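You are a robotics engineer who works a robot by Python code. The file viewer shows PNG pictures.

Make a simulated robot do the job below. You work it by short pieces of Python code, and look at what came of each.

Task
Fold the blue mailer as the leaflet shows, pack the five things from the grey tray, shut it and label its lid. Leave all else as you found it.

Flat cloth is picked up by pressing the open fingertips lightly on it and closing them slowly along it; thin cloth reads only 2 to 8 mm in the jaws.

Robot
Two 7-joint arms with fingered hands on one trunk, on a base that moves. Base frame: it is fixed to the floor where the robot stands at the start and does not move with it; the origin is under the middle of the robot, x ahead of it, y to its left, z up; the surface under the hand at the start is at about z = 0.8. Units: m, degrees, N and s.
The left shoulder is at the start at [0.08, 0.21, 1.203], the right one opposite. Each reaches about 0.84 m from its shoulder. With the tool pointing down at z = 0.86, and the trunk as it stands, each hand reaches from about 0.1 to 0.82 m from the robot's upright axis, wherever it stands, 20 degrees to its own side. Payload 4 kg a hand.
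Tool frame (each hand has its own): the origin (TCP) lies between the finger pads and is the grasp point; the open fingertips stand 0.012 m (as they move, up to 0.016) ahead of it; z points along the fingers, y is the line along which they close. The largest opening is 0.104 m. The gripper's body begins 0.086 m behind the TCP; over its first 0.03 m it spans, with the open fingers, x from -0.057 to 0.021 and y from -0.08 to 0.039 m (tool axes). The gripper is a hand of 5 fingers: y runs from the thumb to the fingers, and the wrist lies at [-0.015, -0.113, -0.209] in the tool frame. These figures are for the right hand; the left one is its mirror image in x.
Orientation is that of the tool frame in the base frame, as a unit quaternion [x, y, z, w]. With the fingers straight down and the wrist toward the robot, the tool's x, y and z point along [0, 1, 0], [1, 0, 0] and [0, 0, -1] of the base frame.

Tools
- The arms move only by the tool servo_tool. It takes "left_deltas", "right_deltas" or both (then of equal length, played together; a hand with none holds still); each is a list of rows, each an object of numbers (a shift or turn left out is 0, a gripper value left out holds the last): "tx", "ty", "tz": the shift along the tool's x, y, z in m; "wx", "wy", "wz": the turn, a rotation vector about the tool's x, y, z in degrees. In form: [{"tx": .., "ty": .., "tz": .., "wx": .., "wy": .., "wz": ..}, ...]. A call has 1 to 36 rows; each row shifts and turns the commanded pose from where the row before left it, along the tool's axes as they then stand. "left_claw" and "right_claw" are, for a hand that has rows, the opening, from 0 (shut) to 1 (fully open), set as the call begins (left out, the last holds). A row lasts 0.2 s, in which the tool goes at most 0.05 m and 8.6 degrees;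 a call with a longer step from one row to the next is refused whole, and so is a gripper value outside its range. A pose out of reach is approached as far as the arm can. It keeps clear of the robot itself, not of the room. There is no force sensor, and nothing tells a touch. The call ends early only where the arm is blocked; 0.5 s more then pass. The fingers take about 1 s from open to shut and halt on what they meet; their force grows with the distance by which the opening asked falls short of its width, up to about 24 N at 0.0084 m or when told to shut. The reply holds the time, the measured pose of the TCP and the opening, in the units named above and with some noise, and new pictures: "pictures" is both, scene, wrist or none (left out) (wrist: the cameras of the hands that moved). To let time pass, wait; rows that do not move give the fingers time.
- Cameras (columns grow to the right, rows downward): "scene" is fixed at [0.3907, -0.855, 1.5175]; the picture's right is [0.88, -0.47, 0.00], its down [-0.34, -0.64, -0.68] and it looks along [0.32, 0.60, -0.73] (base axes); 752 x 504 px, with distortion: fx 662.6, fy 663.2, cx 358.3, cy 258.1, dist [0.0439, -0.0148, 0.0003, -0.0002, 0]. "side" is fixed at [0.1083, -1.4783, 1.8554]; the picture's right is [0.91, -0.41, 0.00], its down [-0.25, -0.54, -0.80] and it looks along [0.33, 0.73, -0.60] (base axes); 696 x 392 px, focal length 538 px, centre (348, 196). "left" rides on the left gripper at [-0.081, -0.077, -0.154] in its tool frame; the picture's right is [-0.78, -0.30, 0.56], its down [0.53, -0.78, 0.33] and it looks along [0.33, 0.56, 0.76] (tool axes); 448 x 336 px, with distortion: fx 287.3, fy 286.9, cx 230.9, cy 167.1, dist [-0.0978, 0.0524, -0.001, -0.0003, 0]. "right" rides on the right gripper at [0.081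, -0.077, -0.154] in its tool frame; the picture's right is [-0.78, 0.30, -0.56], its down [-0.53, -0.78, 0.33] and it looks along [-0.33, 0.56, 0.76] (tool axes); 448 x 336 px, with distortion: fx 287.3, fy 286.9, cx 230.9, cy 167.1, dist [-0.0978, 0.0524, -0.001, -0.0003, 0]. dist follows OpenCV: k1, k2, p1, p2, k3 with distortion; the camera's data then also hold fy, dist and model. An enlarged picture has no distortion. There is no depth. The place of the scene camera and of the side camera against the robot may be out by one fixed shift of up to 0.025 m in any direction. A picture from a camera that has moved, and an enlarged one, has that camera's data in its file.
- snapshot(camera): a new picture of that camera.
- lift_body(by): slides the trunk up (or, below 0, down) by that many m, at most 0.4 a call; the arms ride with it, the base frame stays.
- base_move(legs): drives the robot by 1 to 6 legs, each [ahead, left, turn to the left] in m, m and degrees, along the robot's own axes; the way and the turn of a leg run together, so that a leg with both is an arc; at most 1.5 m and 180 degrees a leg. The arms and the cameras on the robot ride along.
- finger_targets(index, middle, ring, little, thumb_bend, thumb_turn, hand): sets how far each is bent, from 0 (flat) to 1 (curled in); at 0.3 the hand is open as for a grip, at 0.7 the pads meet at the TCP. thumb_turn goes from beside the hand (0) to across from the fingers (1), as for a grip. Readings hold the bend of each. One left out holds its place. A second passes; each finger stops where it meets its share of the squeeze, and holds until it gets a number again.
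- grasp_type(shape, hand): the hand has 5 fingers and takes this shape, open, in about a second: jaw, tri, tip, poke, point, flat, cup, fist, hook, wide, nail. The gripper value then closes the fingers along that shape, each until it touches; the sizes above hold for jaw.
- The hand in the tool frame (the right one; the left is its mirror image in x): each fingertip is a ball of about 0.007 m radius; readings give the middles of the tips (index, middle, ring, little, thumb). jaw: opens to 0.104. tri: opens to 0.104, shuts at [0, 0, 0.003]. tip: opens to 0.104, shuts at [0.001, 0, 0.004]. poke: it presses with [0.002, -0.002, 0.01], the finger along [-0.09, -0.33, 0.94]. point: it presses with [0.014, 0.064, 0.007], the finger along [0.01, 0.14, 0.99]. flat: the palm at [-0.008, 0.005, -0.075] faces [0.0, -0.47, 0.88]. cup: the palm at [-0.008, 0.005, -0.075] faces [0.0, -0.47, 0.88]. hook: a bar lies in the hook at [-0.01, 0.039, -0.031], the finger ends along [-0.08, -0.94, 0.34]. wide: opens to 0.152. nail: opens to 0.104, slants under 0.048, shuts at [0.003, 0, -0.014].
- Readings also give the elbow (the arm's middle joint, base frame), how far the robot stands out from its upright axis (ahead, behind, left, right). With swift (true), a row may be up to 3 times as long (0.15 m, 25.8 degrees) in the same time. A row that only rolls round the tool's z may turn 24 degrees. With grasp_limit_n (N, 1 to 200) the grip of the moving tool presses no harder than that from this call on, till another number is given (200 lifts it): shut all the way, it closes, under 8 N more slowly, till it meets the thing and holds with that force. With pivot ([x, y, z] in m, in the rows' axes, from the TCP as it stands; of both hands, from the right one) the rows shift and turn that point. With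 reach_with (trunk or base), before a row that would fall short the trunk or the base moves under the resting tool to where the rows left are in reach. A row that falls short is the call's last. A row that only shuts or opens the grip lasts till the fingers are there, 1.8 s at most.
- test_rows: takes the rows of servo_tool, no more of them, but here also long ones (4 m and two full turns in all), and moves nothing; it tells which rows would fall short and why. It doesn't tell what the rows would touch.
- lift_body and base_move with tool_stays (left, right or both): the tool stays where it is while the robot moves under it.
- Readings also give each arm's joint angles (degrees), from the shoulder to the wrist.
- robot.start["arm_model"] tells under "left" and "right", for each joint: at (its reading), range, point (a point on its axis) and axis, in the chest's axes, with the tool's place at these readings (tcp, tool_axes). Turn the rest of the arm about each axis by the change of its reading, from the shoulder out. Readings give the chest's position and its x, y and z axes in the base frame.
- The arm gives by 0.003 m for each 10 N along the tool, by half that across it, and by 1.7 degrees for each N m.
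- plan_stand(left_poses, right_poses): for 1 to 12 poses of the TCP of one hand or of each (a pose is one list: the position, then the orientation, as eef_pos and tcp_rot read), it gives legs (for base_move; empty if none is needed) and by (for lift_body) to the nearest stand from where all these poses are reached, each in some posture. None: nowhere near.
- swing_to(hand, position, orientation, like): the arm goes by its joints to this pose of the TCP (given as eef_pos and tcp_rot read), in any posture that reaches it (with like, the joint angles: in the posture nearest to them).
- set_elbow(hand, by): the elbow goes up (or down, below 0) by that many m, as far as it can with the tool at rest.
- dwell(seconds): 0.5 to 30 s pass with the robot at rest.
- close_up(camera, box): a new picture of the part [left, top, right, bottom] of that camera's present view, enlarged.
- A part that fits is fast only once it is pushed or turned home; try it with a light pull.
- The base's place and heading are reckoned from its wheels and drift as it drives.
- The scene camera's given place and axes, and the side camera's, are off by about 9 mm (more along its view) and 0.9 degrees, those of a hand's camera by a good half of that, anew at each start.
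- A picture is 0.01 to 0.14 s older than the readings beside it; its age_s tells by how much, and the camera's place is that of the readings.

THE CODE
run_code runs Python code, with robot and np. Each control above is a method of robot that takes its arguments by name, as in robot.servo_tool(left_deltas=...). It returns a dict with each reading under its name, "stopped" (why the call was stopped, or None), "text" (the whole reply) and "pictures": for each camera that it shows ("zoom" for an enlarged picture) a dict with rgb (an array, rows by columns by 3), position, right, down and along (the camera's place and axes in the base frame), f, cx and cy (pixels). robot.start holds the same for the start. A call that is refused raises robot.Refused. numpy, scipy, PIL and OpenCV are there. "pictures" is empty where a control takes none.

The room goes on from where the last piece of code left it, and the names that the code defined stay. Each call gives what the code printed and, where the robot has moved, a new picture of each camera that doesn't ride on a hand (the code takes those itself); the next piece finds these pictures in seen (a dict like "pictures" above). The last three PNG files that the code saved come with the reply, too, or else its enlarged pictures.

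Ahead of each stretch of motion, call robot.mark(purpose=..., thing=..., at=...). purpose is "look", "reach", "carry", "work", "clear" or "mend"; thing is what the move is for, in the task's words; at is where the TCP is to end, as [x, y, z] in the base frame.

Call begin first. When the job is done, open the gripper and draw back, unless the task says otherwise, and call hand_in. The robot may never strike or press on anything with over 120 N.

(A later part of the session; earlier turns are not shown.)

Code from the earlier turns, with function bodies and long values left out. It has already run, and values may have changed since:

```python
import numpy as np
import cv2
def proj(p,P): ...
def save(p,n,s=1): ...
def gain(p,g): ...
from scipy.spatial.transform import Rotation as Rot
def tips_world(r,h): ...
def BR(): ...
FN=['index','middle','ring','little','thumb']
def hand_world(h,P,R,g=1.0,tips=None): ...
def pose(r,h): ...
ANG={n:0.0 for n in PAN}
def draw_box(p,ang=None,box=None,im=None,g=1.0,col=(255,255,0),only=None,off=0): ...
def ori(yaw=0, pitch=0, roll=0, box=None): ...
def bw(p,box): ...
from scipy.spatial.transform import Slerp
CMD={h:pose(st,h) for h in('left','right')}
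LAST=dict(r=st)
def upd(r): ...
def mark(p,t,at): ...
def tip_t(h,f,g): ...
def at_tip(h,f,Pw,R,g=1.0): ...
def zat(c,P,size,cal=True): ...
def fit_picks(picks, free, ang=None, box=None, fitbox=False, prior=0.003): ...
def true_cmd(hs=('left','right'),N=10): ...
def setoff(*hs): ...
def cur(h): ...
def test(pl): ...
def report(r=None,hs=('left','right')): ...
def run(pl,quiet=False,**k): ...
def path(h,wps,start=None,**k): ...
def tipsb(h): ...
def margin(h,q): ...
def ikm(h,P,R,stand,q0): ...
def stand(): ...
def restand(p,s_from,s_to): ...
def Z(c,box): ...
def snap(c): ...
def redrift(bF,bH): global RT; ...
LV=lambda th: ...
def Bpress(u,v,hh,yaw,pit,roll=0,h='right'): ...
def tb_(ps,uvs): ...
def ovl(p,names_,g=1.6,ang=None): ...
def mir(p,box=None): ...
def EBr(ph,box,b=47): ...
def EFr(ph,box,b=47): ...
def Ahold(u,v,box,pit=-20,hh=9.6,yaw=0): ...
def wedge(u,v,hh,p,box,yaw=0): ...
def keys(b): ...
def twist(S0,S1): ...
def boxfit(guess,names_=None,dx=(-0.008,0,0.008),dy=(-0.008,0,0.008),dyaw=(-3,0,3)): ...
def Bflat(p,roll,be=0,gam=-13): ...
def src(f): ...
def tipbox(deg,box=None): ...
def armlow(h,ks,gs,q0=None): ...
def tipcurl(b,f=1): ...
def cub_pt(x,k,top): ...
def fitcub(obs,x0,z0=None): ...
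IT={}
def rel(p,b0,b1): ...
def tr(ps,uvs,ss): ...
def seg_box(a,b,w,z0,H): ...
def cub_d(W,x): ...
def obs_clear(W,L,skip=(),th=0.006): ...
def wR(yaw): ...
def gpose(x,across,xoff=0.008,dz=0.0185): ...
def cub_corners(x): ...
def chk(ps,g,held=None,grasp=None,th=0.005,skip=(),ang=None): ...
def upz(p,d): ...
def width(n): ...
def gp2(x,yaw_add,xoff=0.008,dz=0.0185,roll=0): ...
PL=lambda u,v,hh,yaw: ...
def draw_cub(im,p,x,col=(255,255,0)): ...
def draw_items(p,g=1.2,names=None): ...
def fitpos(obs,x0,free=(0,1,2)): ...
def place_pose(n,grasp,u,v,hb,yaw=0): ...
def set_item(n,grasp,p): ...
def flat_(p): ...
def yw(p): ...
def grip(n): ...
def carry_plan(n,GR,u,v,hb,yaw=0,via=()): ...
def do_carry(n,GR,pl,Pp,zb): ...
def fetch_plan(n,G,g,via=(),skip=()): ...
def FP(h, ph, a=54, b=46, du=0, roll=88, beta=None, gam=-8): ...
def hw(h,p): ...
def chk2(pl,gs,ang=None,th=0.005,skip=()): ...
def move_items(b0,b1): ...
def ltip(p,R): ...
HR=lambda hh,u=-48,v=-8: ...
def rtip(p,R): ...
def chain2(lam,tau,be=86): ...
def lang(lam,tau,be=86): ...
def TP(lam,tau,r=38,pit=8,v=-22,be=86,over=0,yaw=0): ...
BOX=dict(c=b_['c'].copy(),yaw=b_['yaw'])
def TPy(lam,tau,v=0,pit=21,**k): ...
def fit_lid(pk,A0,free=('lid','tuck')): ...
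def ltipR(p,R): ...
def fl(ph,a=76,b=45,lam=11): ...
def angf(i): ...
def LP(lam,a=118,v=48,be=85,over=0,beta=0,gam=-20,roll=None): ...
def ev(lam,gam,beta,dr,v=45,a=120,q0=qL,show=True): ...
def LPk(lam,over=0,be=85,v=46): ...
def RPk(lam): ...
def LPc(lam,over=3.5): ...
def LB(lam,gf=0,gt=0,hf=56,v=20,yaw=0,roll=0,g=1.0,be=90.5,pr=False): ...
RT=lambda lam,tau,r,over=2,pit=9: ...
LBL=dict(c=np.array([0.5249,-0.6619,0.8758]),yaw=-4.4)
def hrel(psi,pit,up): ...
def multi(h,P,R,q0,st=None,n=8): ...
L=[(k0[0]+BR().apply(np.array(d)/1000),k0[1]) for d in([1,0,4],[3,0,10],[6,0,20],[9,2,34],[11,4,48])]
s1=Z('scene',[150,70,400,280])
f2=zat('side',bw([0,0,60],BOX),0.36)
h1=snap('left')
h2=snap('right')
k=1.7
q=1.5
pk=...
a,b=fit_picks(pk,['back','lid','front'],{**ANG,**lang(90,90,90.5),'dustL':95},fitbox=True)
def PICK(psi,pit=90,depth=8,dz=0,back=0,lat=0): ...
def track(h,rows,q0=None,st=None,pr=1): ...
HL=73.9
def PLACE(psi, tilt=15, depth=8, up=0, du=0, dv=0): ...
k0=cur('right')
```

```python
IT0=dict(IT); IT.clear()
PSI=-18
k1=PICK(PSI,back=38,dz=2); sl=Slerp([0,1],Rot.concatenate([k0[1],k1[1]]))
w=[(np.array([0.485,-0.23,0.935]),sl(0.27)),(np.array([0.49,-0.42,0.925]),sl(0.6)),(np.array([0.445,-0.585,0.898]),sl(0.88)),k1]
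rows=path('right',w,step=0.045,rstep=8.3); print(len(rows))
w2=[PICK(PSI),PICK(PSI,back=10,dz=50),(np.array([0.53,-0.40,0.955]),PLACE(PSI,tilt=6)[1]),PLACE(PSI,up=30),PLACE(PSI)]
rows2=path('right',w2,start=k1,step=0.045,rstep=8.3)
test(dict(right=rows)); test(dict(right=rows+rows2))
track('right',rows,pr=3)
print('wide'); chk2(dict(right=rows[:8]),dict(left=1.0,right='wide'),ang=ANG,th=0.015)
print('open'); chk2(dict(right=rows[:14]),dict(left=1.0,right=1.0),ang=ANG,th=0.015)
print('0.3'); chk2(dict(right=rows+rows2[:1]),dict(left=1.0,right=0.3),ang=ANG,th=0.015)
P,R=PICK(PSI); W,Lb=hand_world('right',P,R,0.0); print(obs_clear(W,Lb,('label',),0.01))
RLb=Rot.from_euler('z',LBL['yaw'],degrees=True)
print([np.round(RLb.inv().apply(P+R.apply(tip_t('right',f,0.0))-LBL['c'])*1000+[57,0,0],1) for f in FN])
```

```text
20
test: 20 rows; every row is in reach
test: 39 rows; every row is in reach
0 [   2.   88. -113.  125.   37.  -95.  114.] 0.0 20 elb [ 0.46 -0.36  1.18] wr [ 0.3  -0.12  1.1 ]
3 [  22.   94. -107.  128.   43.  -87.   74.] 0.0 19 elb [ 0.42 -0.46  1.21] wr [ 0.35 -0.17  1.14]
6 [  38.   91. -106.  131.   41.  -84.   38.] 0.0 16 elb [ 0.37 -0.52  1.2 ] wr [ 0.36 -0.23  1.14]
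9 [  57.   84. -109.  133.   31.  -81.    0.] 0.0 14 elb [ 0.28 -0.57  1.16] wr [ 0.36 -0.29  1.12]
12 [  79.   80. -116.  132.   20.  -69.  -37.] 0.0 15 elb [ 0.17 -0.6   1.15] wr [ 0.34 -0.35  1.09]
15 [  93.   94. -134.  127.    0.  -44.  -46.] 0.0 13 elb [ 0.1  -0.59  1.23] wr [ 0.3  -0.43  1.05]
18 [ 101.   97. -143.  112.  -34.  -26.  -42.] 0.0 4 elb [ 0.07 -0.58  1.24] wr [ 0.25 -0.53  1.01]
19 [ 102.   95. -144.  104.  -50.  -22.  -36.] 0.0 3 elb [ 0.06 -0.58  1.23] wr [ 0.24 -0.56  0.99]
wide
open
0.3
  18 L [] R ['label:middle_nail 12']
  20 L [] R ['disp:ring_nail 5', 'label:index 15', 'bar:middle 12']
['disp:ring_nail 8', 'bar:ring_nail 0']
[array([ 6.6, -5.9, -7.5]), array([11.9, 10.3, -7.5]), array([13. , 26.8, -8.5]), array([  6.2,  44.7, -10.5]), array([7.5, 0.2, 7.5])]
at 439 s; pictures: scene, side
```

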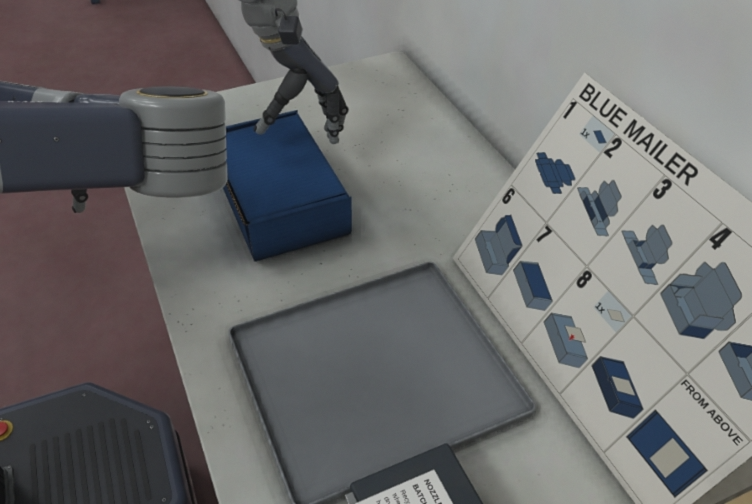

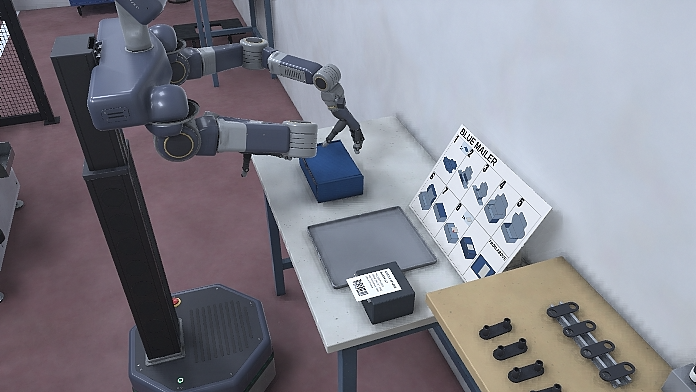

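```python
ok=False
for PSI in (-10,-13,-16):
    k1=PICK(PSI,back=32,dz=1); sl=Slerp([0,1],Rot.concatenate([k0[1],k1[1]]))
    w=[(np.array([0.49,-0.23,0.935]),sl(0.27)),(np.array([0.50,-0.42,0.925]),sl(0.6)),(np.array([0.447,-0.585,0.895]),sl(0.88)),k1]
    rows=path('right',w,step=0.045,rstep=8.3)
    w2=[PICK(PSI),PICK(PSI,back=10,dz=50),(np.array([0.54,-0.40,0.955]),PLACE(PSI,tilt=6)[1]),PLACE(PSI,up=30),PLACE(PSI)]
    rows2=path('right',w2,start=k1,step=0.045,rstep=8.3)
    if test(dict(right=rows)) and test(dict(right=rows+rows2)): ok=True; break
print(PSI,ok)
chk2(dict(right=rows[:8]),dict(left=1.0,right='wide'),ang=ANG,th=0.012); chk2(dict(right=rows),dict(left=1.0,right=0.3),ang=ANG,th=0.012)
if ok:
    mark('reach','label',PICK(PSI)[0])
    r=run(dict(right=rows),right_claw=0.3)
    h2=snap('right'); l2=zat('side',[0.49,-0.66,0.87],0.30)
    def dlab(p,im,C=None,col=(255,0,0)):
        C=C if C is not None else LBL['c']+Rot.from_euler('z',LBL['yaw'],degrees=True).apply(np.array([[57,38,0],[57,-38,0],[-57,-38,0],[-57,38,0]])/1000)
        for a_,b_ in zip(C,np.roll(C,-1,0)): cv2.polylines(im,[(proj(p,a_+(b_-a_)*np.linspace(0,1,8)[:,None])*16).astype(np.int32)],False,col,1,cv2.LINE_AA,4)
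        return im
    save(np.hstack([gain(h2,1.0),dlab(h2,gain(h2,1.0).copy())]),'a.png',1.8); save(gain(l2,1.0),'b.png',1.6)
```

```text
test: 21 rows; every row is in reach
test: 40 rows; right hand would fall short: row 23, 24, 25, 26, 27, 28, 29, 30, 31, 32, 33, 34, 35, 36 (row 23: the arm would meet the robot's body; short by 0.053 m and 2.0 degrees; another posture of the arm reaches the last pose; with reach_with the robot looks for a place from which the rows are in reach)
test: 21 rows; every row is in reach
test: 40 rows; right hand would fall short: row 22, 23 (row 22: the arm would meet the robot's body; short by 0.006 m and 0.0 degrees; another posture of the arm reaches the last pose; with reach_with the robot looks for a place from which the rows are in reach)
test: 20 rows; every row is in reach
test: 39 rows; right hand would fall short: row 29 (row 29: joint 1 at its end (1 is at the shoulder); short by 0.014 m and 0.0 degrees; another posture of the arm reaches the last pose; with reach_with the robot looks for a place from which the rows are in reach)
-16 False
  18 L [] R ['label:middle_nail 12']
at 439 s; pictures: scene, side
```

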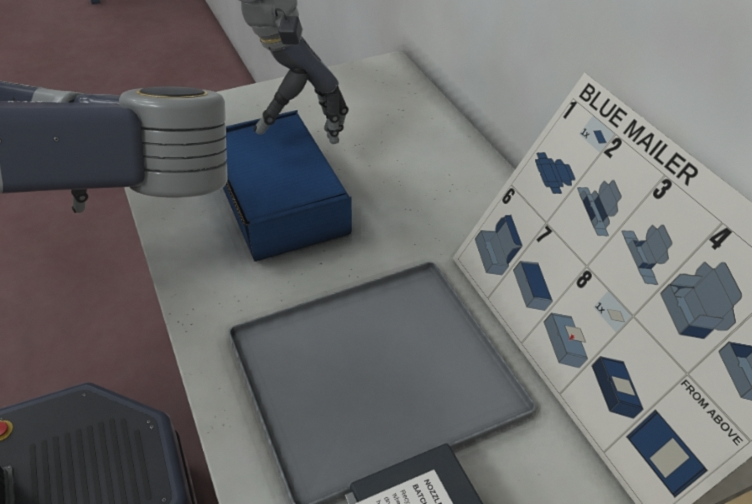

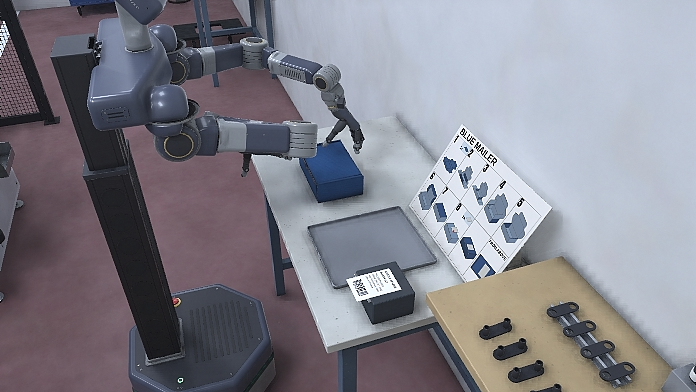

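```python
def LPIN(u=46,v=-20,gap=0,pitch=-25,yaw=0,roll=-10,g=1.0):
    R=ori(yaw,pitch,roll,BOX); return at_tip('left','thumb',bw([u,v,HL+7.5+gap],BOX),R,g),R
st0=stand(); ql=np.array(LAST['r']['left_joint angles'],float)
for dx,dy,dh in [(0,0,-10),(0,0,-15),(0,0,-20),(0,0,-25),(-0.04,0,-12),(-0.04,-0.06,-12),(0,-0.08,-10),(0,-0.12,0)]:
    st=[st0[0]+dx,st0[1]+dy,st0[2]+dh,st0[3]]
    for psi in (0,-10):
        o=[]
        for nm,K,qq in (('pre',PICK(psi,back=40),[90,90,-130,100,-10,-30,-60]),('lift',PICK(psi,back=30,dz=50),[90,90,-130,100,-10,-30,-60]),('up',PLACE(psi,up=40),[-4,91,-120,100,46,-78,-58]),('pl',PLACE(psi),[-4,91,-120,100,46,-78,-58])):
            q,e,pts=ikm('right',*K,st,np.array(qq,float)); o.append('%s m%d q1 %d q4 %d q6 %d'%(nm,margin('right',q).min()-e,q[0],q[3],q[5]))
        q,e,pts=ikm('left',*LPIN(),st,ql)
        print((dx,dy,dh),psi,' | '.join(o),'| L m%d q4 %d'%(margin('left',q).min()-e,q[3]))
print(LAST['r']['text'][-900:])
```

```text
(0, 0, -10) 0 pre m8 q1 98 q4 92 q6 10 | lift m9 q1 97 q4 97 q6 10 | up m35 q1 -6 q4 96 q6 -79 | pl m37 q1 -7 q4 93 q6 -76 | L m45 q4 52
(0, 0, -10) -10 pre m10 q1 96 q4 98 q6 -5 | lift m12 q1 94 q4 103 q6 -5 | up m29 q1 -13 q4 89 q6 -85 | pl m30 q1 -13 q4 86 q6 -84 | L m45 q4 52
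(0, 0, -15) 0 pre m15 q1 91 q4 91 q6 9 | lift m16 q1 90 q4 95 q6 9 | up m35 q1 -11 q4 92 q6 -76 | pl m37 q1 -12 q4 90 q6 -74 | L m44 q4 59
(0, 0, -15) -10 pre m17 q1 89 q4 97 q6 -6 | lift m19 q1 86 q4 102 q6 -6 | up m30 q1 -18 q4 85 q6 -84 | pl m31 q1 -18 q4 82 q6 -83 | L m44 q4 59
(0, 0, -20) 0 pre m22 q1 84 q4 89 q6 10 | lift m24 q1 82 q4 93 q6 9 | up m34 q1 -16 q4 88 q6 -74 | pl m40 q1 -16 q4 86 q6 -73 | L m44 q4 65
(0, 0, -20) -10 pre m19 q1 80 q4 95 q6 -7 | lift m21 q1 78 q4 100 q6 -7 | up m31 q1 -23 q4 81 q6 -83 | pl m33 q1 -23 q4 78 q6 -81 | L m44 q4 65
(0, 0, -25) 0 pre m25 q1 75 q4 87 q6 9 | lift m25 q1 73 q4 91 q6 9 | up m38 q1 -20 q4 85 q6 -74 | pl m42 q1 -21 q4 82 q6 -72 | L m44 q4 70
(0, 0, -25) -10 pre m20 q1 72 q4 93 q6 -8 | lift m21 q1 70 q4 97 q6 -8 | up m33 q1 -28 q4 77 q6 -81 | pl m35 q1 -28 q4 75 q6 -79 | L m44 q4 70
(-0.04, 0, -12) 0 pre m17 q1 89 q4 88 q6 8 | lift m19 q1 87 q4 93 q6 7 | up m36 q1 -8 q4 86 q6 -74 | pl m39 q1 -9 q4 84 q6 -71 | L m38 q4 40
(-0.04, 0, -12) -10 pre m19 q1 86 q4 94 q6 -8 | lift m20 q1 84 q4 99 q6 -8 | up m32 q1 -15 q4 79 q6 -82 | pl m35 q1 -16 q4 76 q6 -79 | L m38 q4 40
(-0.04, -0.06, -12) 0 pre m17 q1 88 q4 100 q6 -4 | lift m19 q1 85 q4 104 q6 -4 | up m37 q1 -19 q4 77 q6 -76 | pl m40 q1 -20 q4 74 q6 -74 | L m45 q4 47
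(-0.04, -0.06, -12) -10 pre m17 q1 87 q4 105 q6 -19 | lift m21 q1 85 q4 109 q6 -20 | up m31 q1 -26 q4 68 q6 -83 | pl m33 q1 -27 q4 65 q6 -81 | L m45 q4 47
(0, -0.08, -10) 0 pre m8 q1 98 q4 107 q6 -6 | lift m10 q1 96 q4 112 q6 -5 | up m33 q1 -21 q4 83 q6 -81 | pl m34 q1 -21 q4 80 q6 -80 | L m44 q4 60
(0, -0.08, -10) -10 pre m9 q1 94 q4 112 q6 -21 | lift m13 q1 93 q4 117 q6 -21 | up m28 q1 -28 q4 74 q6 -86 | pl m30 q1 -29 q4 71 q6 -84 | L m44 q4 60
(0, -0.12, 0) 0 pre m-1 q1 106 q4 114 q6 -19 | lift m1 q1 103 q4 120 q6 -20 | up m30 q1 -18 q4 83 q6 -84 | pl m31 q1 -19 q4 80 q6 -83 | L m44 q4 50
(0, -0.12, 0) -10 pre m0 q1 106 q4 119 q6 -29 | lift m2 q1 101 q4 125 q6 -31 | up m26 q1 -25 q4 73 q6 -88 | pl m27 q1 -26 q4 71 q6 -87 | L m44 q4 50
 -0.0195], [0.0004, -0.0599, 0.0018]]
left_joint angles: [19.9, 82.3, -88.9, 69.2, 72.8, -74.0, 51.7]
left_elbow: [0.5046, 0.2023, 1.1475]
right_eef_pos: [0.4278, -0.0779, 0.8878]
right_tcp_rot: [0.693, 0.717, 0.051, 0.047]
right_opening: 0.1475
right_shape: fingers
right_bend: [0.0, 0.0, 0.0, 0.0, 0.27, 0.98]
right_fingertips: [[0.0123, 0.0963, -0.0257], [-0.0106, 0.1061, -0.0198], [-0.0328, 0.0971, -0.024], [-0.0537, 0.0757, -0.0359], [0.0046, -0.064, -0.0005]]
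right_joint angles: [-3.4, 76.3, -111.3, 121.9, 28.2, -103.8, 120.2]
right_elbow: [0.4614, -0.337, 1.1272]
left joints allow a turn about the tool's z of: [90.0, -80.0]
trunk travel left (down, up): [-0.562, 0.278]
robot x, y, heading: [0.1144, -0.0807, -6.5]
stands out: [0.655, 0.27, 0.397, 0.286]
chest position: [0.1188, -0.0829, 1.1889]
chest axes: [[0.9933, -0.1151, -0.0029], [0.1151, 0.9933, -0.0004], [0.0029, 0.0001, 1.0]]
at 439 s; pictures: none, as the robot has not moved
```

```python
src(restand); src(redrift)
Pl0=pose(LAST['r'],'left')
mark('reach','label',PICK(-12)[0])
r=upd(robot.base_move(legs=[[0,0,-20]],tool_stays='left')); print(r['stopped'],stand())
print(np.round((pose(r,'left')[0]-Pl0[0])*1000,1),r['left_joint angles'],r['right_joint angles'])
CMD.update(true_cmd()); setoff('left','right'); report()
h1=snap('left'); h2=snap('right')
save(np.hstack([draw_box(h1,g=1.2,only=['lid','sideR','sideL','front']),draw_box(h2,g=1.3,only=['lid','sideR','sideL','front'])]),'c.png',1.7)
```

```text
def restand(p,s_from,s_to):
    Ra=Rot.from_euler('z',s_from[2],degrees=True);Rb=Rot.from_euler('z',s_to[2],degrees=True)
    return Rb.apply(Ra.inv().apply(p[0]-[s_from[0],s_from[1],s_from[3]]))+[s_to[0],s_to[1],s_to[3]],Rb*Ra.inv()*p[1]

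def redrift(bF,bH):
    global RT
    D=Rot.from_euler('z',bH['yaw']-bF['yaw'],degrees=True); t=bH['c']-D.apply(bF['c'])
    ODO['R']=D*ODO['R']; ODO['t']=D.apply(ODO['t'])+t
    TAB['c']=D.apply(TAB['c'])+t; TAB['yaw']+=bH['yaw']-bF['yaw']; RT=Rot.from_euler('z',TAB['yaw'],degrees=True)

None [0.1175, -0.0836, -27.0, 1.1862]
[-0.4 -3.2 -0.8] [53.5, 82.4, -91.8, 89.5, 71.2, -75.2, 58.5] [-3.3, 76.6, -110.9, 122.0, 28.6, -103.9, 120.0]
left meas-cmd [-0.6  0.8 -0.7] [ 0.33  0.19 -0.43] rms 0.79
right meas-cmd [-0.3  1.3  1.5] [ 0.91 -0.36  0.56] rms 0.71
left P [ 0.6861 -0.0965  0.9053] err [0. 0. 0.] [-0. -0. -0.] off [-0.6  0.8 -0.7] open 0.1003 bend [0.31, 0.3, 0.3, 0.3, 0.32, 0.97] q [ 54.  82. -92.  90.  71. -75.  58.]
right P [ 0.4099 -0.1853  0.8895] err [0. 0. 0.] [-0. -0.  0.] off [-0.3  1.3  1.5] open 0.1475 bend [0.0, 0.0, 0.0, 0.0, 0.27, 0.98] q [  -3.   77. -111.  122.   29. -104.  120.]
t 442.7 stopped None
at 443 s; pictures: scene, side, c.png
```

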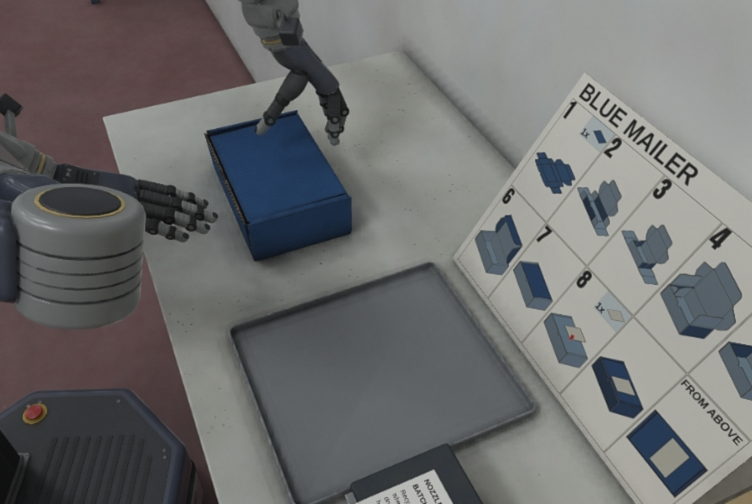

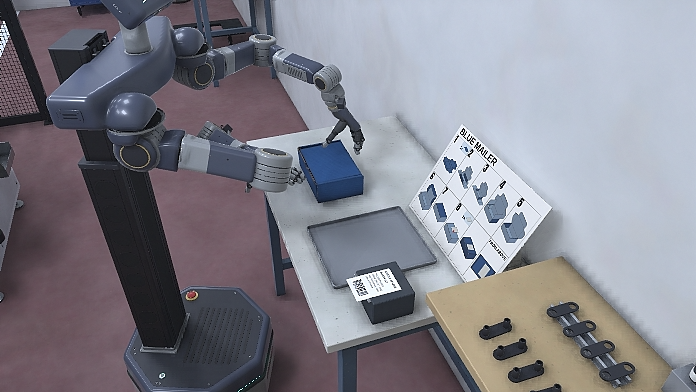

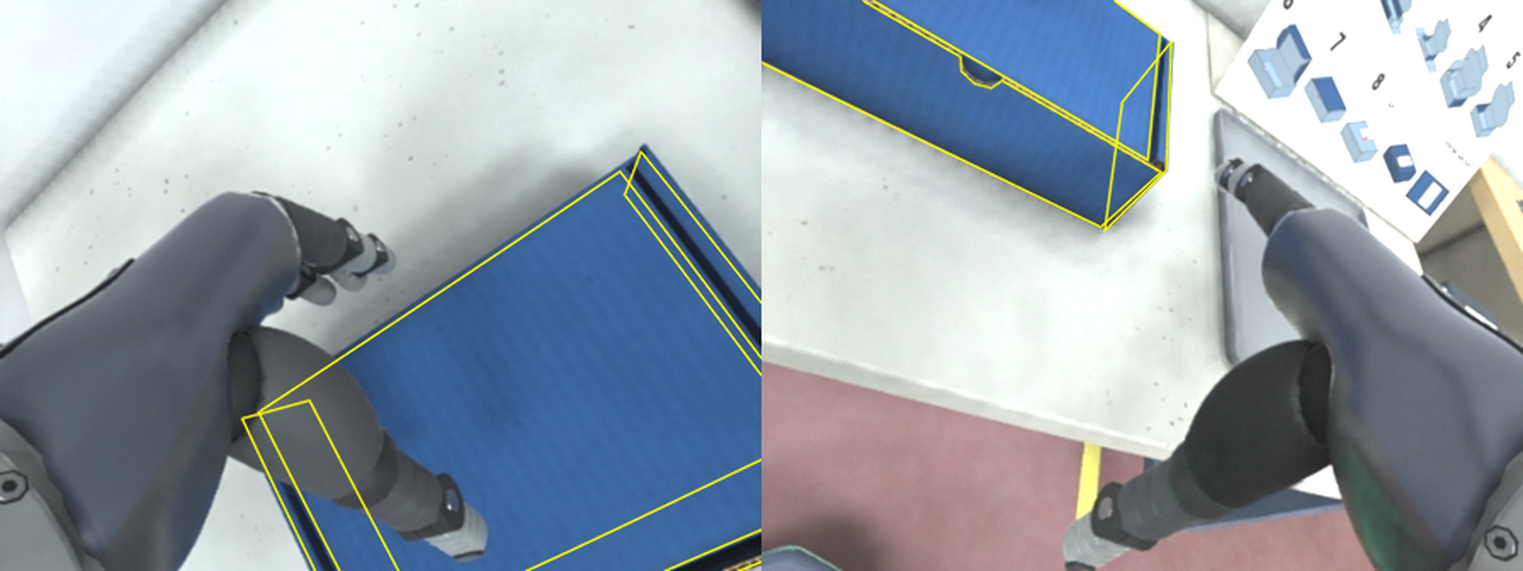

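```python
k0=cur('right'); ok=False
def dlab(p,im,C=None,col=(255,0,0)):
    C=C if C is not None else LBL['c']+Rot.from_euler('z',LBL['yaw'],degrees=True).apply(np.array([[57,38,0],[57,-38,0],[-57,-38,0],[-57,38,0]])/1000)
    for a_,b_ in zip(C,np.roll(C,-1,0)): cv2.polylines(im,[(proj(p,a_+(b_-a_)*np.linspace(0,1,8)[:,None])*16).astype(np.int32)],False,col,1,cv2.LINE_AA,4)
    return im
for PSI in (-11,-14):
    k1=PICK(PSI,back=32,dz=1); sl=Slerp([0,1],Rot.concatenate([k0[1],k1[1]]))
    w=[(np.array([0.445,-0.32,0.92]),sl(0.3)),(np.array([0.455,-0.47,0.915]),sl(0.62)),(np.array([0.437,-0.595,0.892]),sl(0.88)),k1]
    rows=path('right',w,step=0.045,rstep=8.3)
    w2=[PICK(PSI),PICK(PSI,back=10,dz=50),(np.array([0.53,-0.40,0.955]),PLACE(PSI,tilt=6)[1]),PLACE(PSI,up=30),PLACE(PSI)]
    rows2=path('right',w2,start=k1,step=0.045,rstep=8.3)
    if test(dict(right=rows)) and test(dict(right=rows+rows2)): ok=True; break
print(PSI,ok,np.round(np.degrees((k0[1].inv()*k1[1]).as_rotvec()))); track('right',rows,pr=4)
chk2(dict(right=rows[:8]),dict(left=1.0,right='wide'),ang=ANG,th=0.012); chk2(dict(right=rows),dict(left=1.0,right=0.3),ang=ANG,th=0.012)
if ok:
    r=run(dict(right=rows),right_claw=0.3)
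    h2=snap('right'); l2=zat('side',[0.49,-0.66,0.87],0.30)
    save(np.hstack([gain(h2,1.0),dlab(h2,gain(h2,1.0).copy())]),'a.png',1.8); save(gain(l2,1.0),'b.png',1.6)
```

```text
test: 22 rows; every row is in reach
test: 41 rows; right hand would fall short: row 33, 34, 35, 36 (row 33: the arm would meet the robot's body; short by 0.065 m and 2.0 degrees; another posture of the arm reaches the last pose; with reach_with the robot looks for a place from which the rows are in reach)
test: 22 rows; every row is in reach
test: 41 rows; right hand would fall short: row 33, 34, 35, 36 (row 33: joint 7 at its end (1 is at the shoulder); short by 0.073 m and 2.0 degrees; another posture of the arm reaches the last pose; with reach_with the robot looks for a place from which the rows are in reach)
-14 False [ -0. 118. 136.]
0 [   1.   84. -114.  125.   32.  -98.  131.] 0.0 17 elb [ 0.35 -0.46  1.16] wr [ 0.27 -0.18  1.09]
4 [  43.   55. -106.  132.    9.  -90.  116.] 0.0 15 elb [ 0.16 -0.55  1.02] wr [ 0.27 -0.28  1.09]
8 [  78.   44. -111.  131.   12.  -69.  119.] 0.0 16 elb [ 0.02 -0.51  0.98] wr [ 0.26 -0.37  1.07]
12 [  92.   49. -111.  123.   23.  -52.  139.] 0.0 15 elb [-0.04 -0.5   0.99] wr [ 0.25 -0.44  1.05]
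16 [ 101.   47. -108.  114.   36.  -43.  152.] 0.0 6 elb [-0.06 -0.47  0.99] wr [ 0.24 -0.5   1.02]
20 [ 79.   9. -52. 102.  38. -64. 135.] 0.0 28 elb [ 0.07 -0.34  0.89] wr [ 0.24 -0.56  1.  ]
21 [ 62.  10. -32.  98.  38. -64. 140.] 0.0 32 elb [ 0.08 -0.34  0.89] wr [ 0.24 -0.57  0.99]
at 443 s; pictures: scene, side
```

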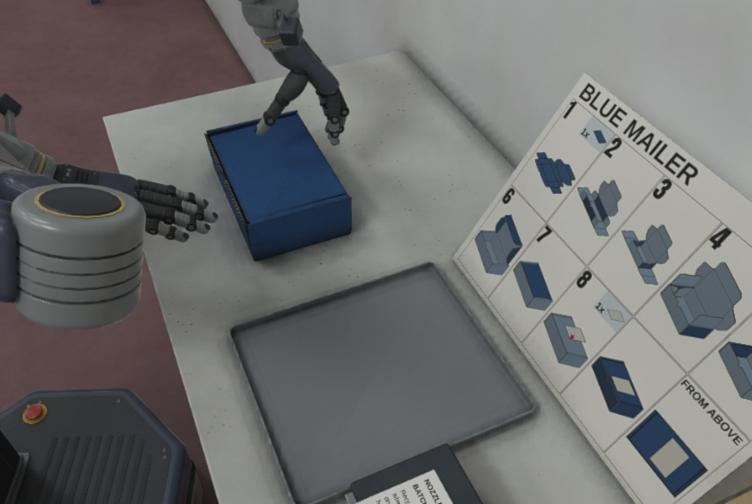

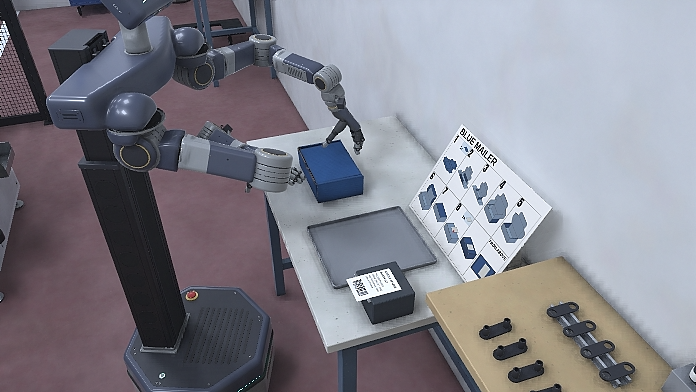

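```python
for PSI in (-11,-14):
    k1=PICK(PSI,back=32,dz=1); rv=(k0[1].inv()*k1[1]).as_rotvec()
    if rv[2]>0: rv=rv*(1-2*np.pi/np.linalg.norm(rv))
    sl=lambda s:k0[1]*Rot.from_rotvec(rv*s)
    w=[(np.array([0.46,-0.32,0.92]),sl(0.3)),(np.array([0.47,-0.47,0.915]),sl(0.62)),(np.array([0.44,-0.595,0.892]),sl(0.88)),k1]
    rows=path('right',w,step=0.045,rstep=8.4)
    w2=[PICK(PSI),PICK(PSI,back=10,dz=50),(np.array([0.53,-0.40,0.955]),PLACE(PSI,tilt=6)[1]),PLACE(PSI,up=30),PLACE(PSI)]
    rows2=path('right',w2,start=k1,step=0.045,rstep=8.3)
    if test(dict(right=rows)) and test(dict(right=rows+rows2)): ok=True; break
print(PSI,ok,np.round(np.degrees(rv))); track('right',rows,pr=4)
chk2(dict(right=rows[:8]),dict(left=1.0,right='wide'),ang=ANG,th=0.012); chk2(dict(right=rows),dict(left=1.0,right=0.3),ang=ANG,th=0.012)
if ok:
    r=run(dict(right=rows),right_claw=0.3)
    h2=snap('right'); l2=zat('side',[0.49,-0.66,0.87],0.30)
    save(np.hstack([gain(h2,1.0),dlab(h2,gain(h2,1.0).copy())]),'a.png',1.8); save(gain(l2,1.0),'b.png',1.6)
```

```text
test: 22 rows; every row is in reach
test: 41 rows; every row is in reach
-11 True [  -3. -120. -137.]
0 [  -4.   90. -115.  123.   38.  -95.  118.] 0.0 20 elb [ 0.36 -0.44  1.19] wr [ 0.28 -0.17  1.09]
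4 [  11.   91. -111.  122.   35.  -89.   71.] 0.0 25 elb [ 0.32 -0.51  1.2 ] wr [ 0.32 -0.22  1.11]
8 [  29.   80. -110.  123.   22.  -85.   23.] 0.0 24 elb [ 0.24 -0.56  1.14] wr [ 0.32 -0.28  1.09]
12 [  56.   59. -107.  122.    8.  -72.  -39.] 0.0 25 elb [ 0.1  -0.57  1.04] wr [ 0.31 -0.35  1.07]
16 [  79.   64. -115.  118.   11.  -46.  -80.] 0.0 28 elb [-0.   -0.56  1.06] wr [ 0.27 -0.44  1.03]
20 [  83.   78. -122.  102.   16.  -17. -110.] 0.0 24 elb [-0.03 -0.58  1.13] wr [ 0.24 -0.55  1.  ]
21 [  81.   81. -124.   96.   15.  -10. -114.] 0.0 23 elb [-0.02 -0.58  1.15] wr [ 0.24 -0.58  0.99]
left P [ 0.6858 -0.0986  0.9074] err [-0.3 -2.1  2.1] [ 0.1 -0.3  0.1] off [-0.6  0.8 -0.7] open 0.1003 bend [0.31, 0.3, 0.3, 0.3, 0.32, 0.97] q [ 54.  82. -92.  90.  71. -75.  58.]
right P [ 0.4443 -0.6554  0.8704] err [ 3.5 -0.6 -5.9] [ 0.1 -0.3 -0.3] off [-0.3  1.3  1.5] open 0.0315 bend [0.58, 0.58, 0.58, 0.58, 0.58, 1.0] q [  71.   89. -136.   95.  -41.  -15.  -45.]
t 447.7 stopped None
at 448 s; pictures: scene, side, a.png, b.png
```

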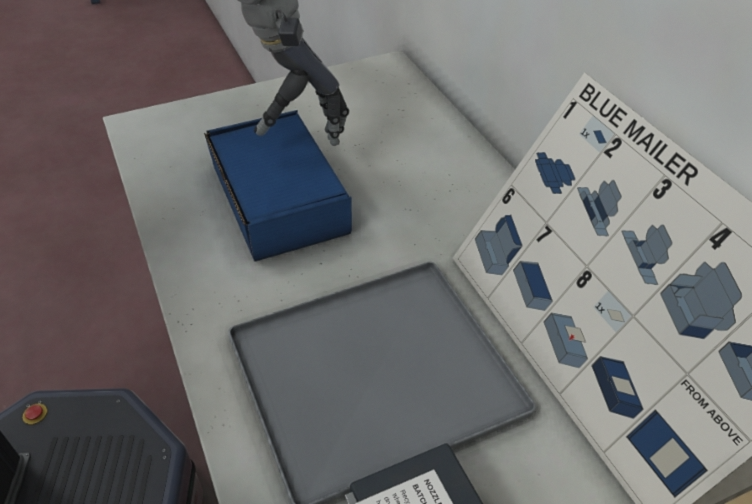

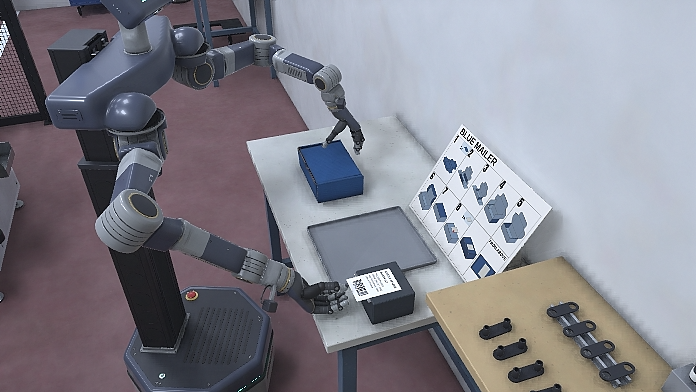

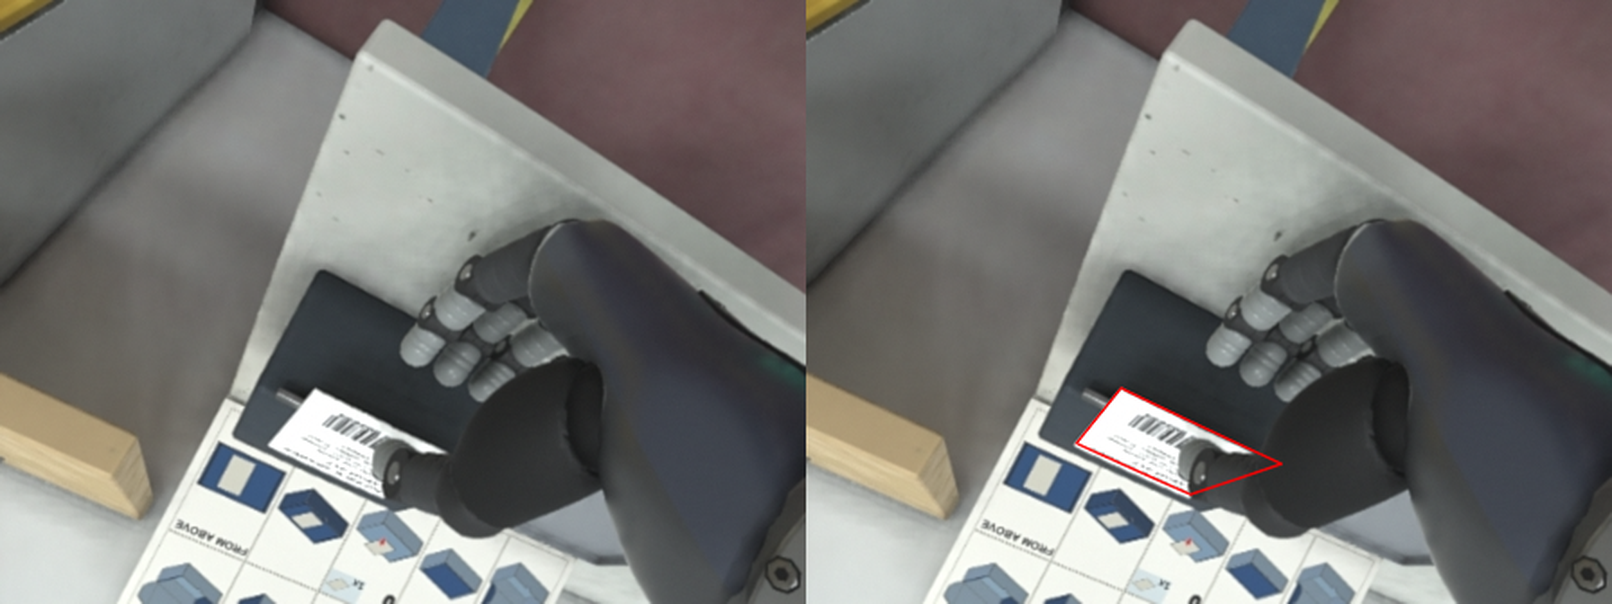

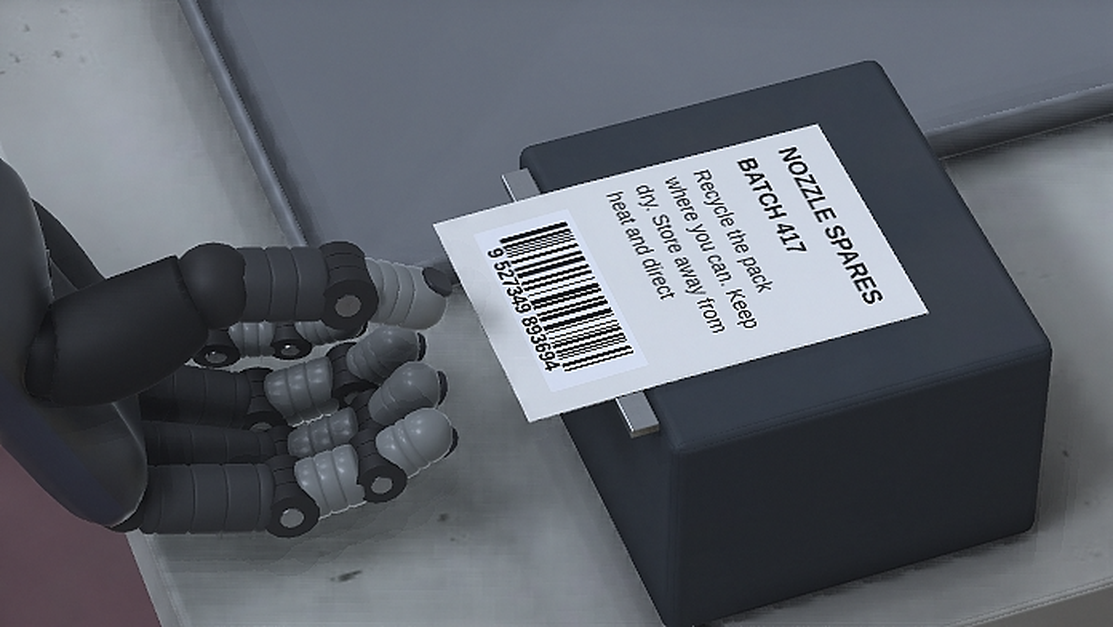

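```python
setoff('left','right')
hz=Z('right',[130,190,270,295]); T=tips_world(LAST['r'],'right')
im=dlab(hz,gain(hz,0.9).copy()); im2=dlab(l2,gain(l2,1.0).copy())
for p,I in((hz,im),(l2,im2)):
    for t in T:
        uv=proj(p,t)[0]; rr=0.007*p['f']/((t-p['position'])@p['along']); cv2.circle(I,tuple((uv*16).astype(int)),int(rr*16),(0,255,0),1,cv2.LINE_AA,4)
save(im,'a.png',2.2); save(im2,'b.png',1.6)
print(LAST['r']['right_fingertips']); print(np.round(RLb.inv().apply(T-LBL['c'])*1000+[57,0,0],1))
```

```text
[[0.0056, 0.0229, 0.0041], [-0.0112, 0.0235, 0.0039], [-0.0282, 0.0231, -0.0003], [-0.0421, 0.0261, -0.0122], [0.0004, -0.0231, 0.003]]
[[-20.8  -5.9 -28.3]
 [-17.7  10.6 -28.8]
 [-18.5  28.1 -28.4]
 [-27.4  44.  -31.4]
 [-21.1  -0.7  17.7]]
at 448 s; pictures: a.png, b.png
```

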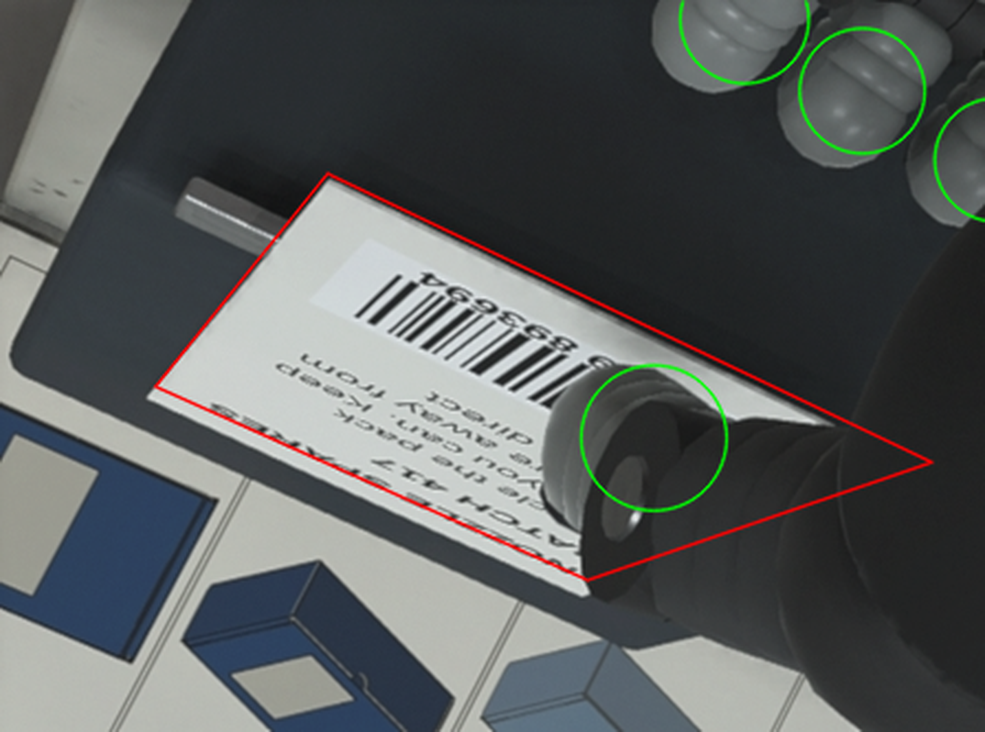

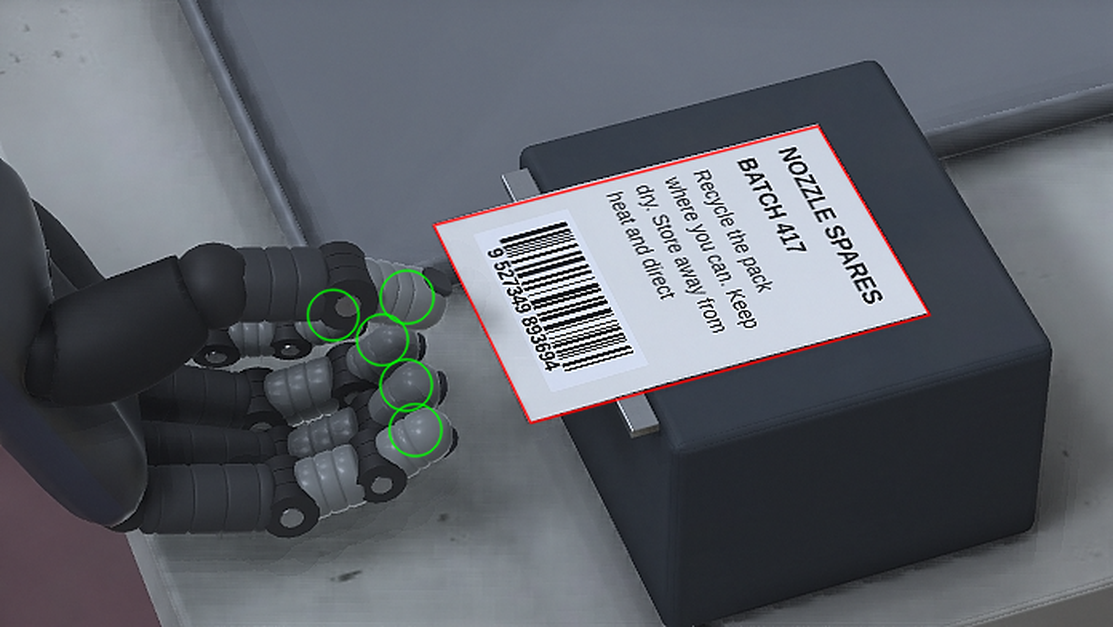

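```python
rows=[PICK(PSI,depth=9.5,back=b_,dz=0.7) for b_ in(18,7,1.5,0)]
mark('reach','label',rows[-1][0])
r=run(dict(right=rows)); print(np.round(RLb.inv().apply(tips_world(r,'right')-LBL['c'])*1000+[57,0,0],1))
e=(pose(r,'right')[0]-rows[-1][0])*1000
if abs(e[2])>0.8 or np.linalg.norm(e[:2])>2: setoff('right')
r=run(dict(right=[rows[-1]]*2),right_claw=0.0,grasp_limit_n=15)
print(np.round(RLb.inv().apply(tips_world(r,'right')-LBL['c'])*1000+[57,0,0],1)); print(r['right_fingertips'])
h2=snap('right'); l2=zat('side',[0.49,-0.66,0.87],0.30); hz=Z('right',[130,150,320,293])
save(dlab(hz,gain(hz,0.9).copy()),'a.png',2.2); save(dlab(l2,gain(l2,1.0).copy()),'b.png',1.6)
```

```text
left P [ 0.6859 -0.0986  0.9074] err [0.1 0.  0. ] [ 0.  0. -0.] off [-0.9 -1.3  1.4] open 0.1003 bend [0.31, 0.3, 0.3, 0.3, 0.32, 0.97] q [ 54.  82. -92.  90.  71. -75.  58.]
right P [ 0.4743 -0.6573  0.8742] err [ 0.1  0.  -1.8] [-0.3 -0.   0.3] off [ 3.2  0.7 -4.4] open 0.0315 bend [0.58, 0.58, 0.58, 0.58, 0.58, 1.0] q [  65.   91. -137.   92.  -37.  -15.  -44.]
t 448.9 stopped None
[[  9.2  -5.7 -24.5]
 [ 12.1  10.9 -25.1]
 [ 11.2  28.4 -24.8]
 [  2.1  44.2 -27.9]
 [  9.1  -0.1  21.5]]
left P [ 0.6858 -0.0987  0.9074] err [ 0.  -0.1  0. ] [ 0.  0. -0.] off [-0.9 -1.3  1.4] open 0.1003 bend [0.31, 0.3, 0.3, 0.3, 0.32, 0.97] q [ 54.  82. -92.  90.  71. -75.  58.]
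right P [ 0.4731 -0.6579  0.8754] err [-1.1 -0.6 -0.6] [ 0.1  0.5 -0.3] off [ 3.4  0.7 -6.2] open 0.0159 bend [0.65, 0.64, 0.67, 0.66, 0.63, 1.0] q [  64.   92. -138.   92.  -35.  -15.  -44.]
t 449.7 stopped None
[[  8.   -6.6 -13.9]
 [ 10.3   9.6 -14.9]
 [ 11.3  27.4 -11.1]
 [  1.2  44.3 -16.5]
 [  8.9  -0.4  15.9]]
[[0.0059, 0.0135, 0.0043], [-0.0104, 0.0145, 0.0034], [-0.0281, 0.0107, 0.0009], [-0.0427, 0.0162, -0.0123], [-0.0003, -0.0163, 0.0037]]
at 450 s; pictures: scene, side, a.png, b.png
```

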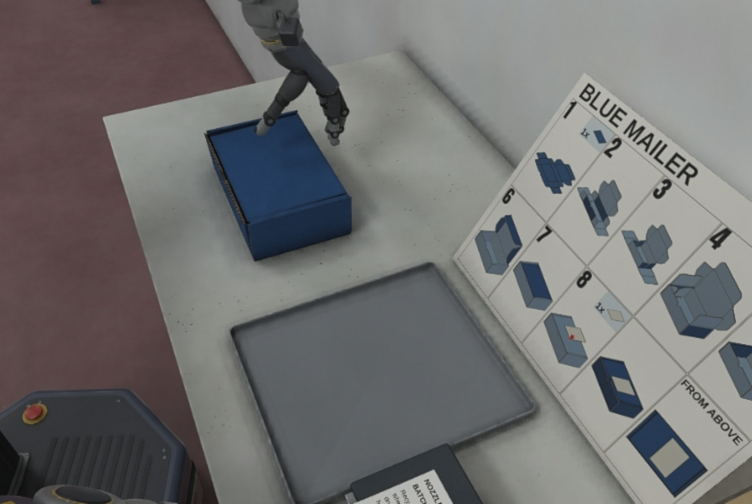

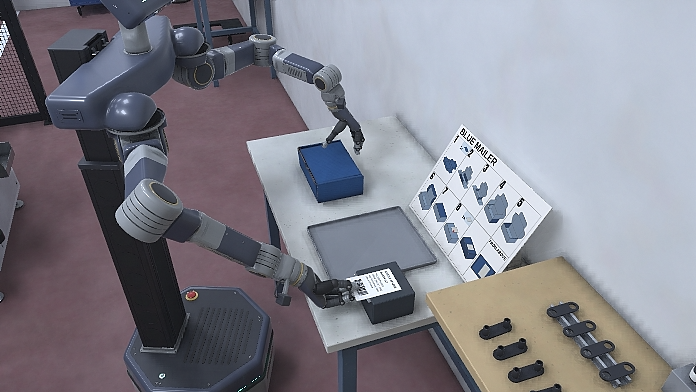

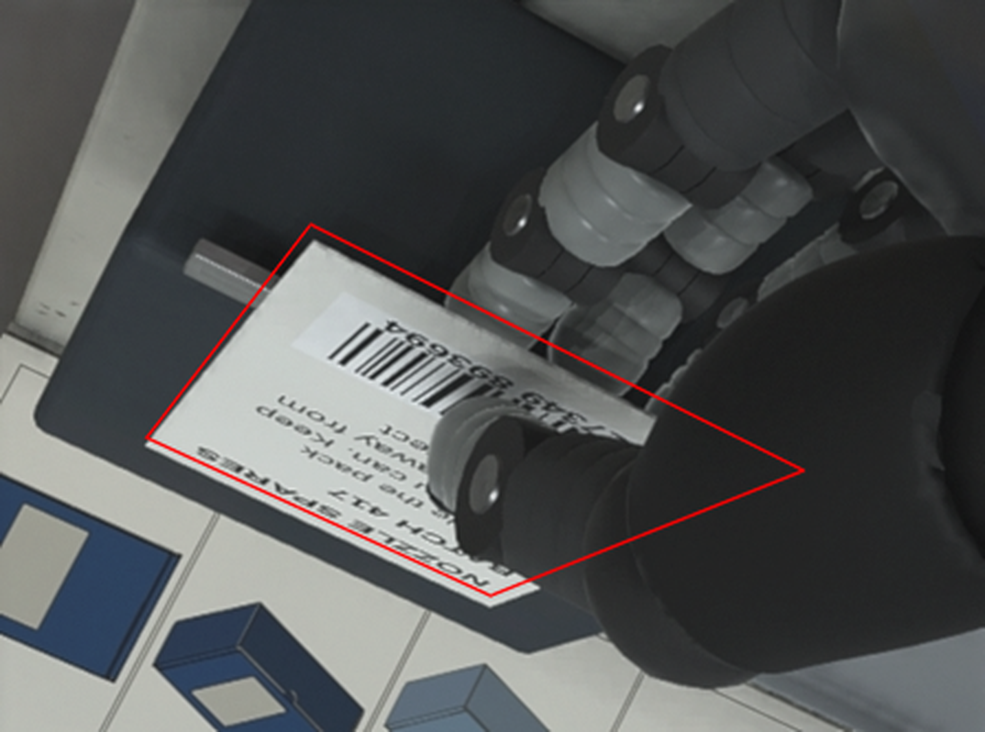

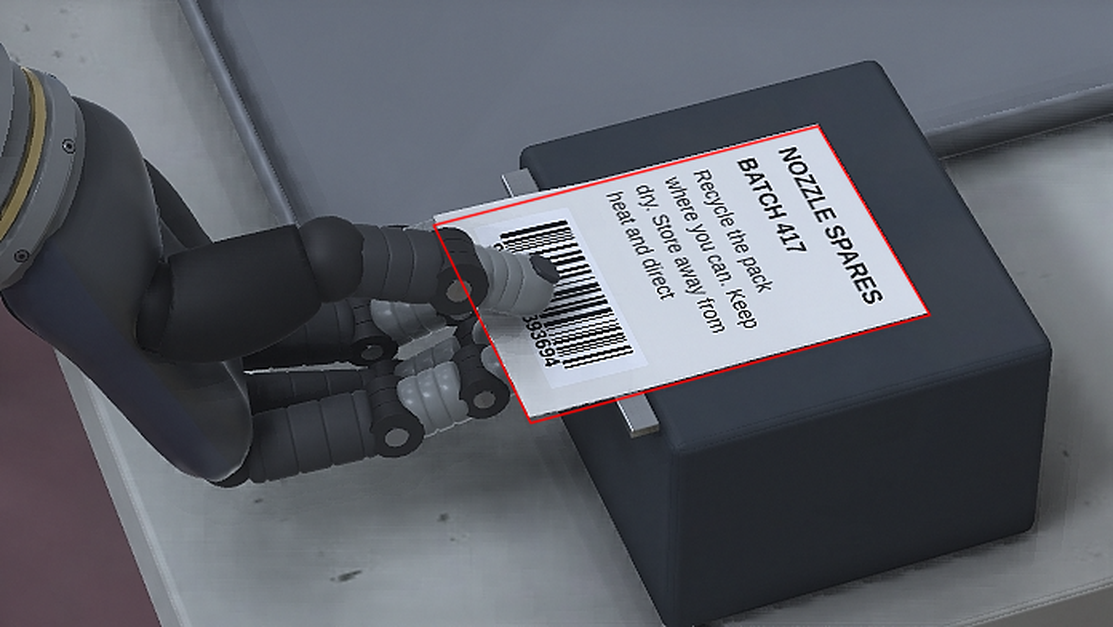

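```python
r=robot.snapshot(camera='right'); print([k for k in r if k!='pictures']); print(r['text'][:900])
```

```text
['stopped', 'text', 'taken']
taken
at 450 s; pictures: none, as the robot has not moved
```

```python
r=upd(robot.dwell(seconds=0.5)); report(); print(r['right_fingertips'])
print(np.round(RLb.inv().apply(tips_world(r,'right')-LBL['c'])*1000+[57,0,0],1))
l2=zat('side',[0.49,-0.66,0.87],0.26); hz=Z('right',[130,150,320,293])
save(dlab(hz,gain(hz,0.9).copy()),'a.png',2.2); save(gain(l2,1.2),'b.png',1.6)
```

```text
left P [ 0.6855 -0.0986  0.9076] err [-0.3  0.   0.2] [ 0.  0. -0.] off [-0.9 -1.3  1.4] open 0.1003 bend [0.31, 0.3, 0.3, 0.3, 0.32, 0.97] q [ 54.  82. -92.  90.  71. -75.  58.]
right P [ 0.4729 -0.659   0.8756] err [-1.3 -1.7 -0.4] [ 0.1  0.5 -0.3] off [ 3.4  0.7 -6.2] open 0.0002 bend [0.7, 0.71, 0.71, 0.71, 0.69, 1.0] q [  64.   92. -138.   92.  -35.  -15.  -44.]
t 450.5 stopped None
[[0.0063, 0.0019, 0.0035], [-0.0112, 0.0052, 0.003], [-0.028, 0.0025, -0.0002], [-0.0422, 0.0043, -0.0118], [0.0002, -0.0097, 0.0026]]
[[ 7.1 -8.  -2.1]
 [10.   9.3 -5.4]
 [10.2 26.4 -2.7]
 [ 1.6 42.6 -4.4]
 [ 7.5 -1.8  9.5]]
at 451 s; pictures: scene, side, a.png, b.png
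```

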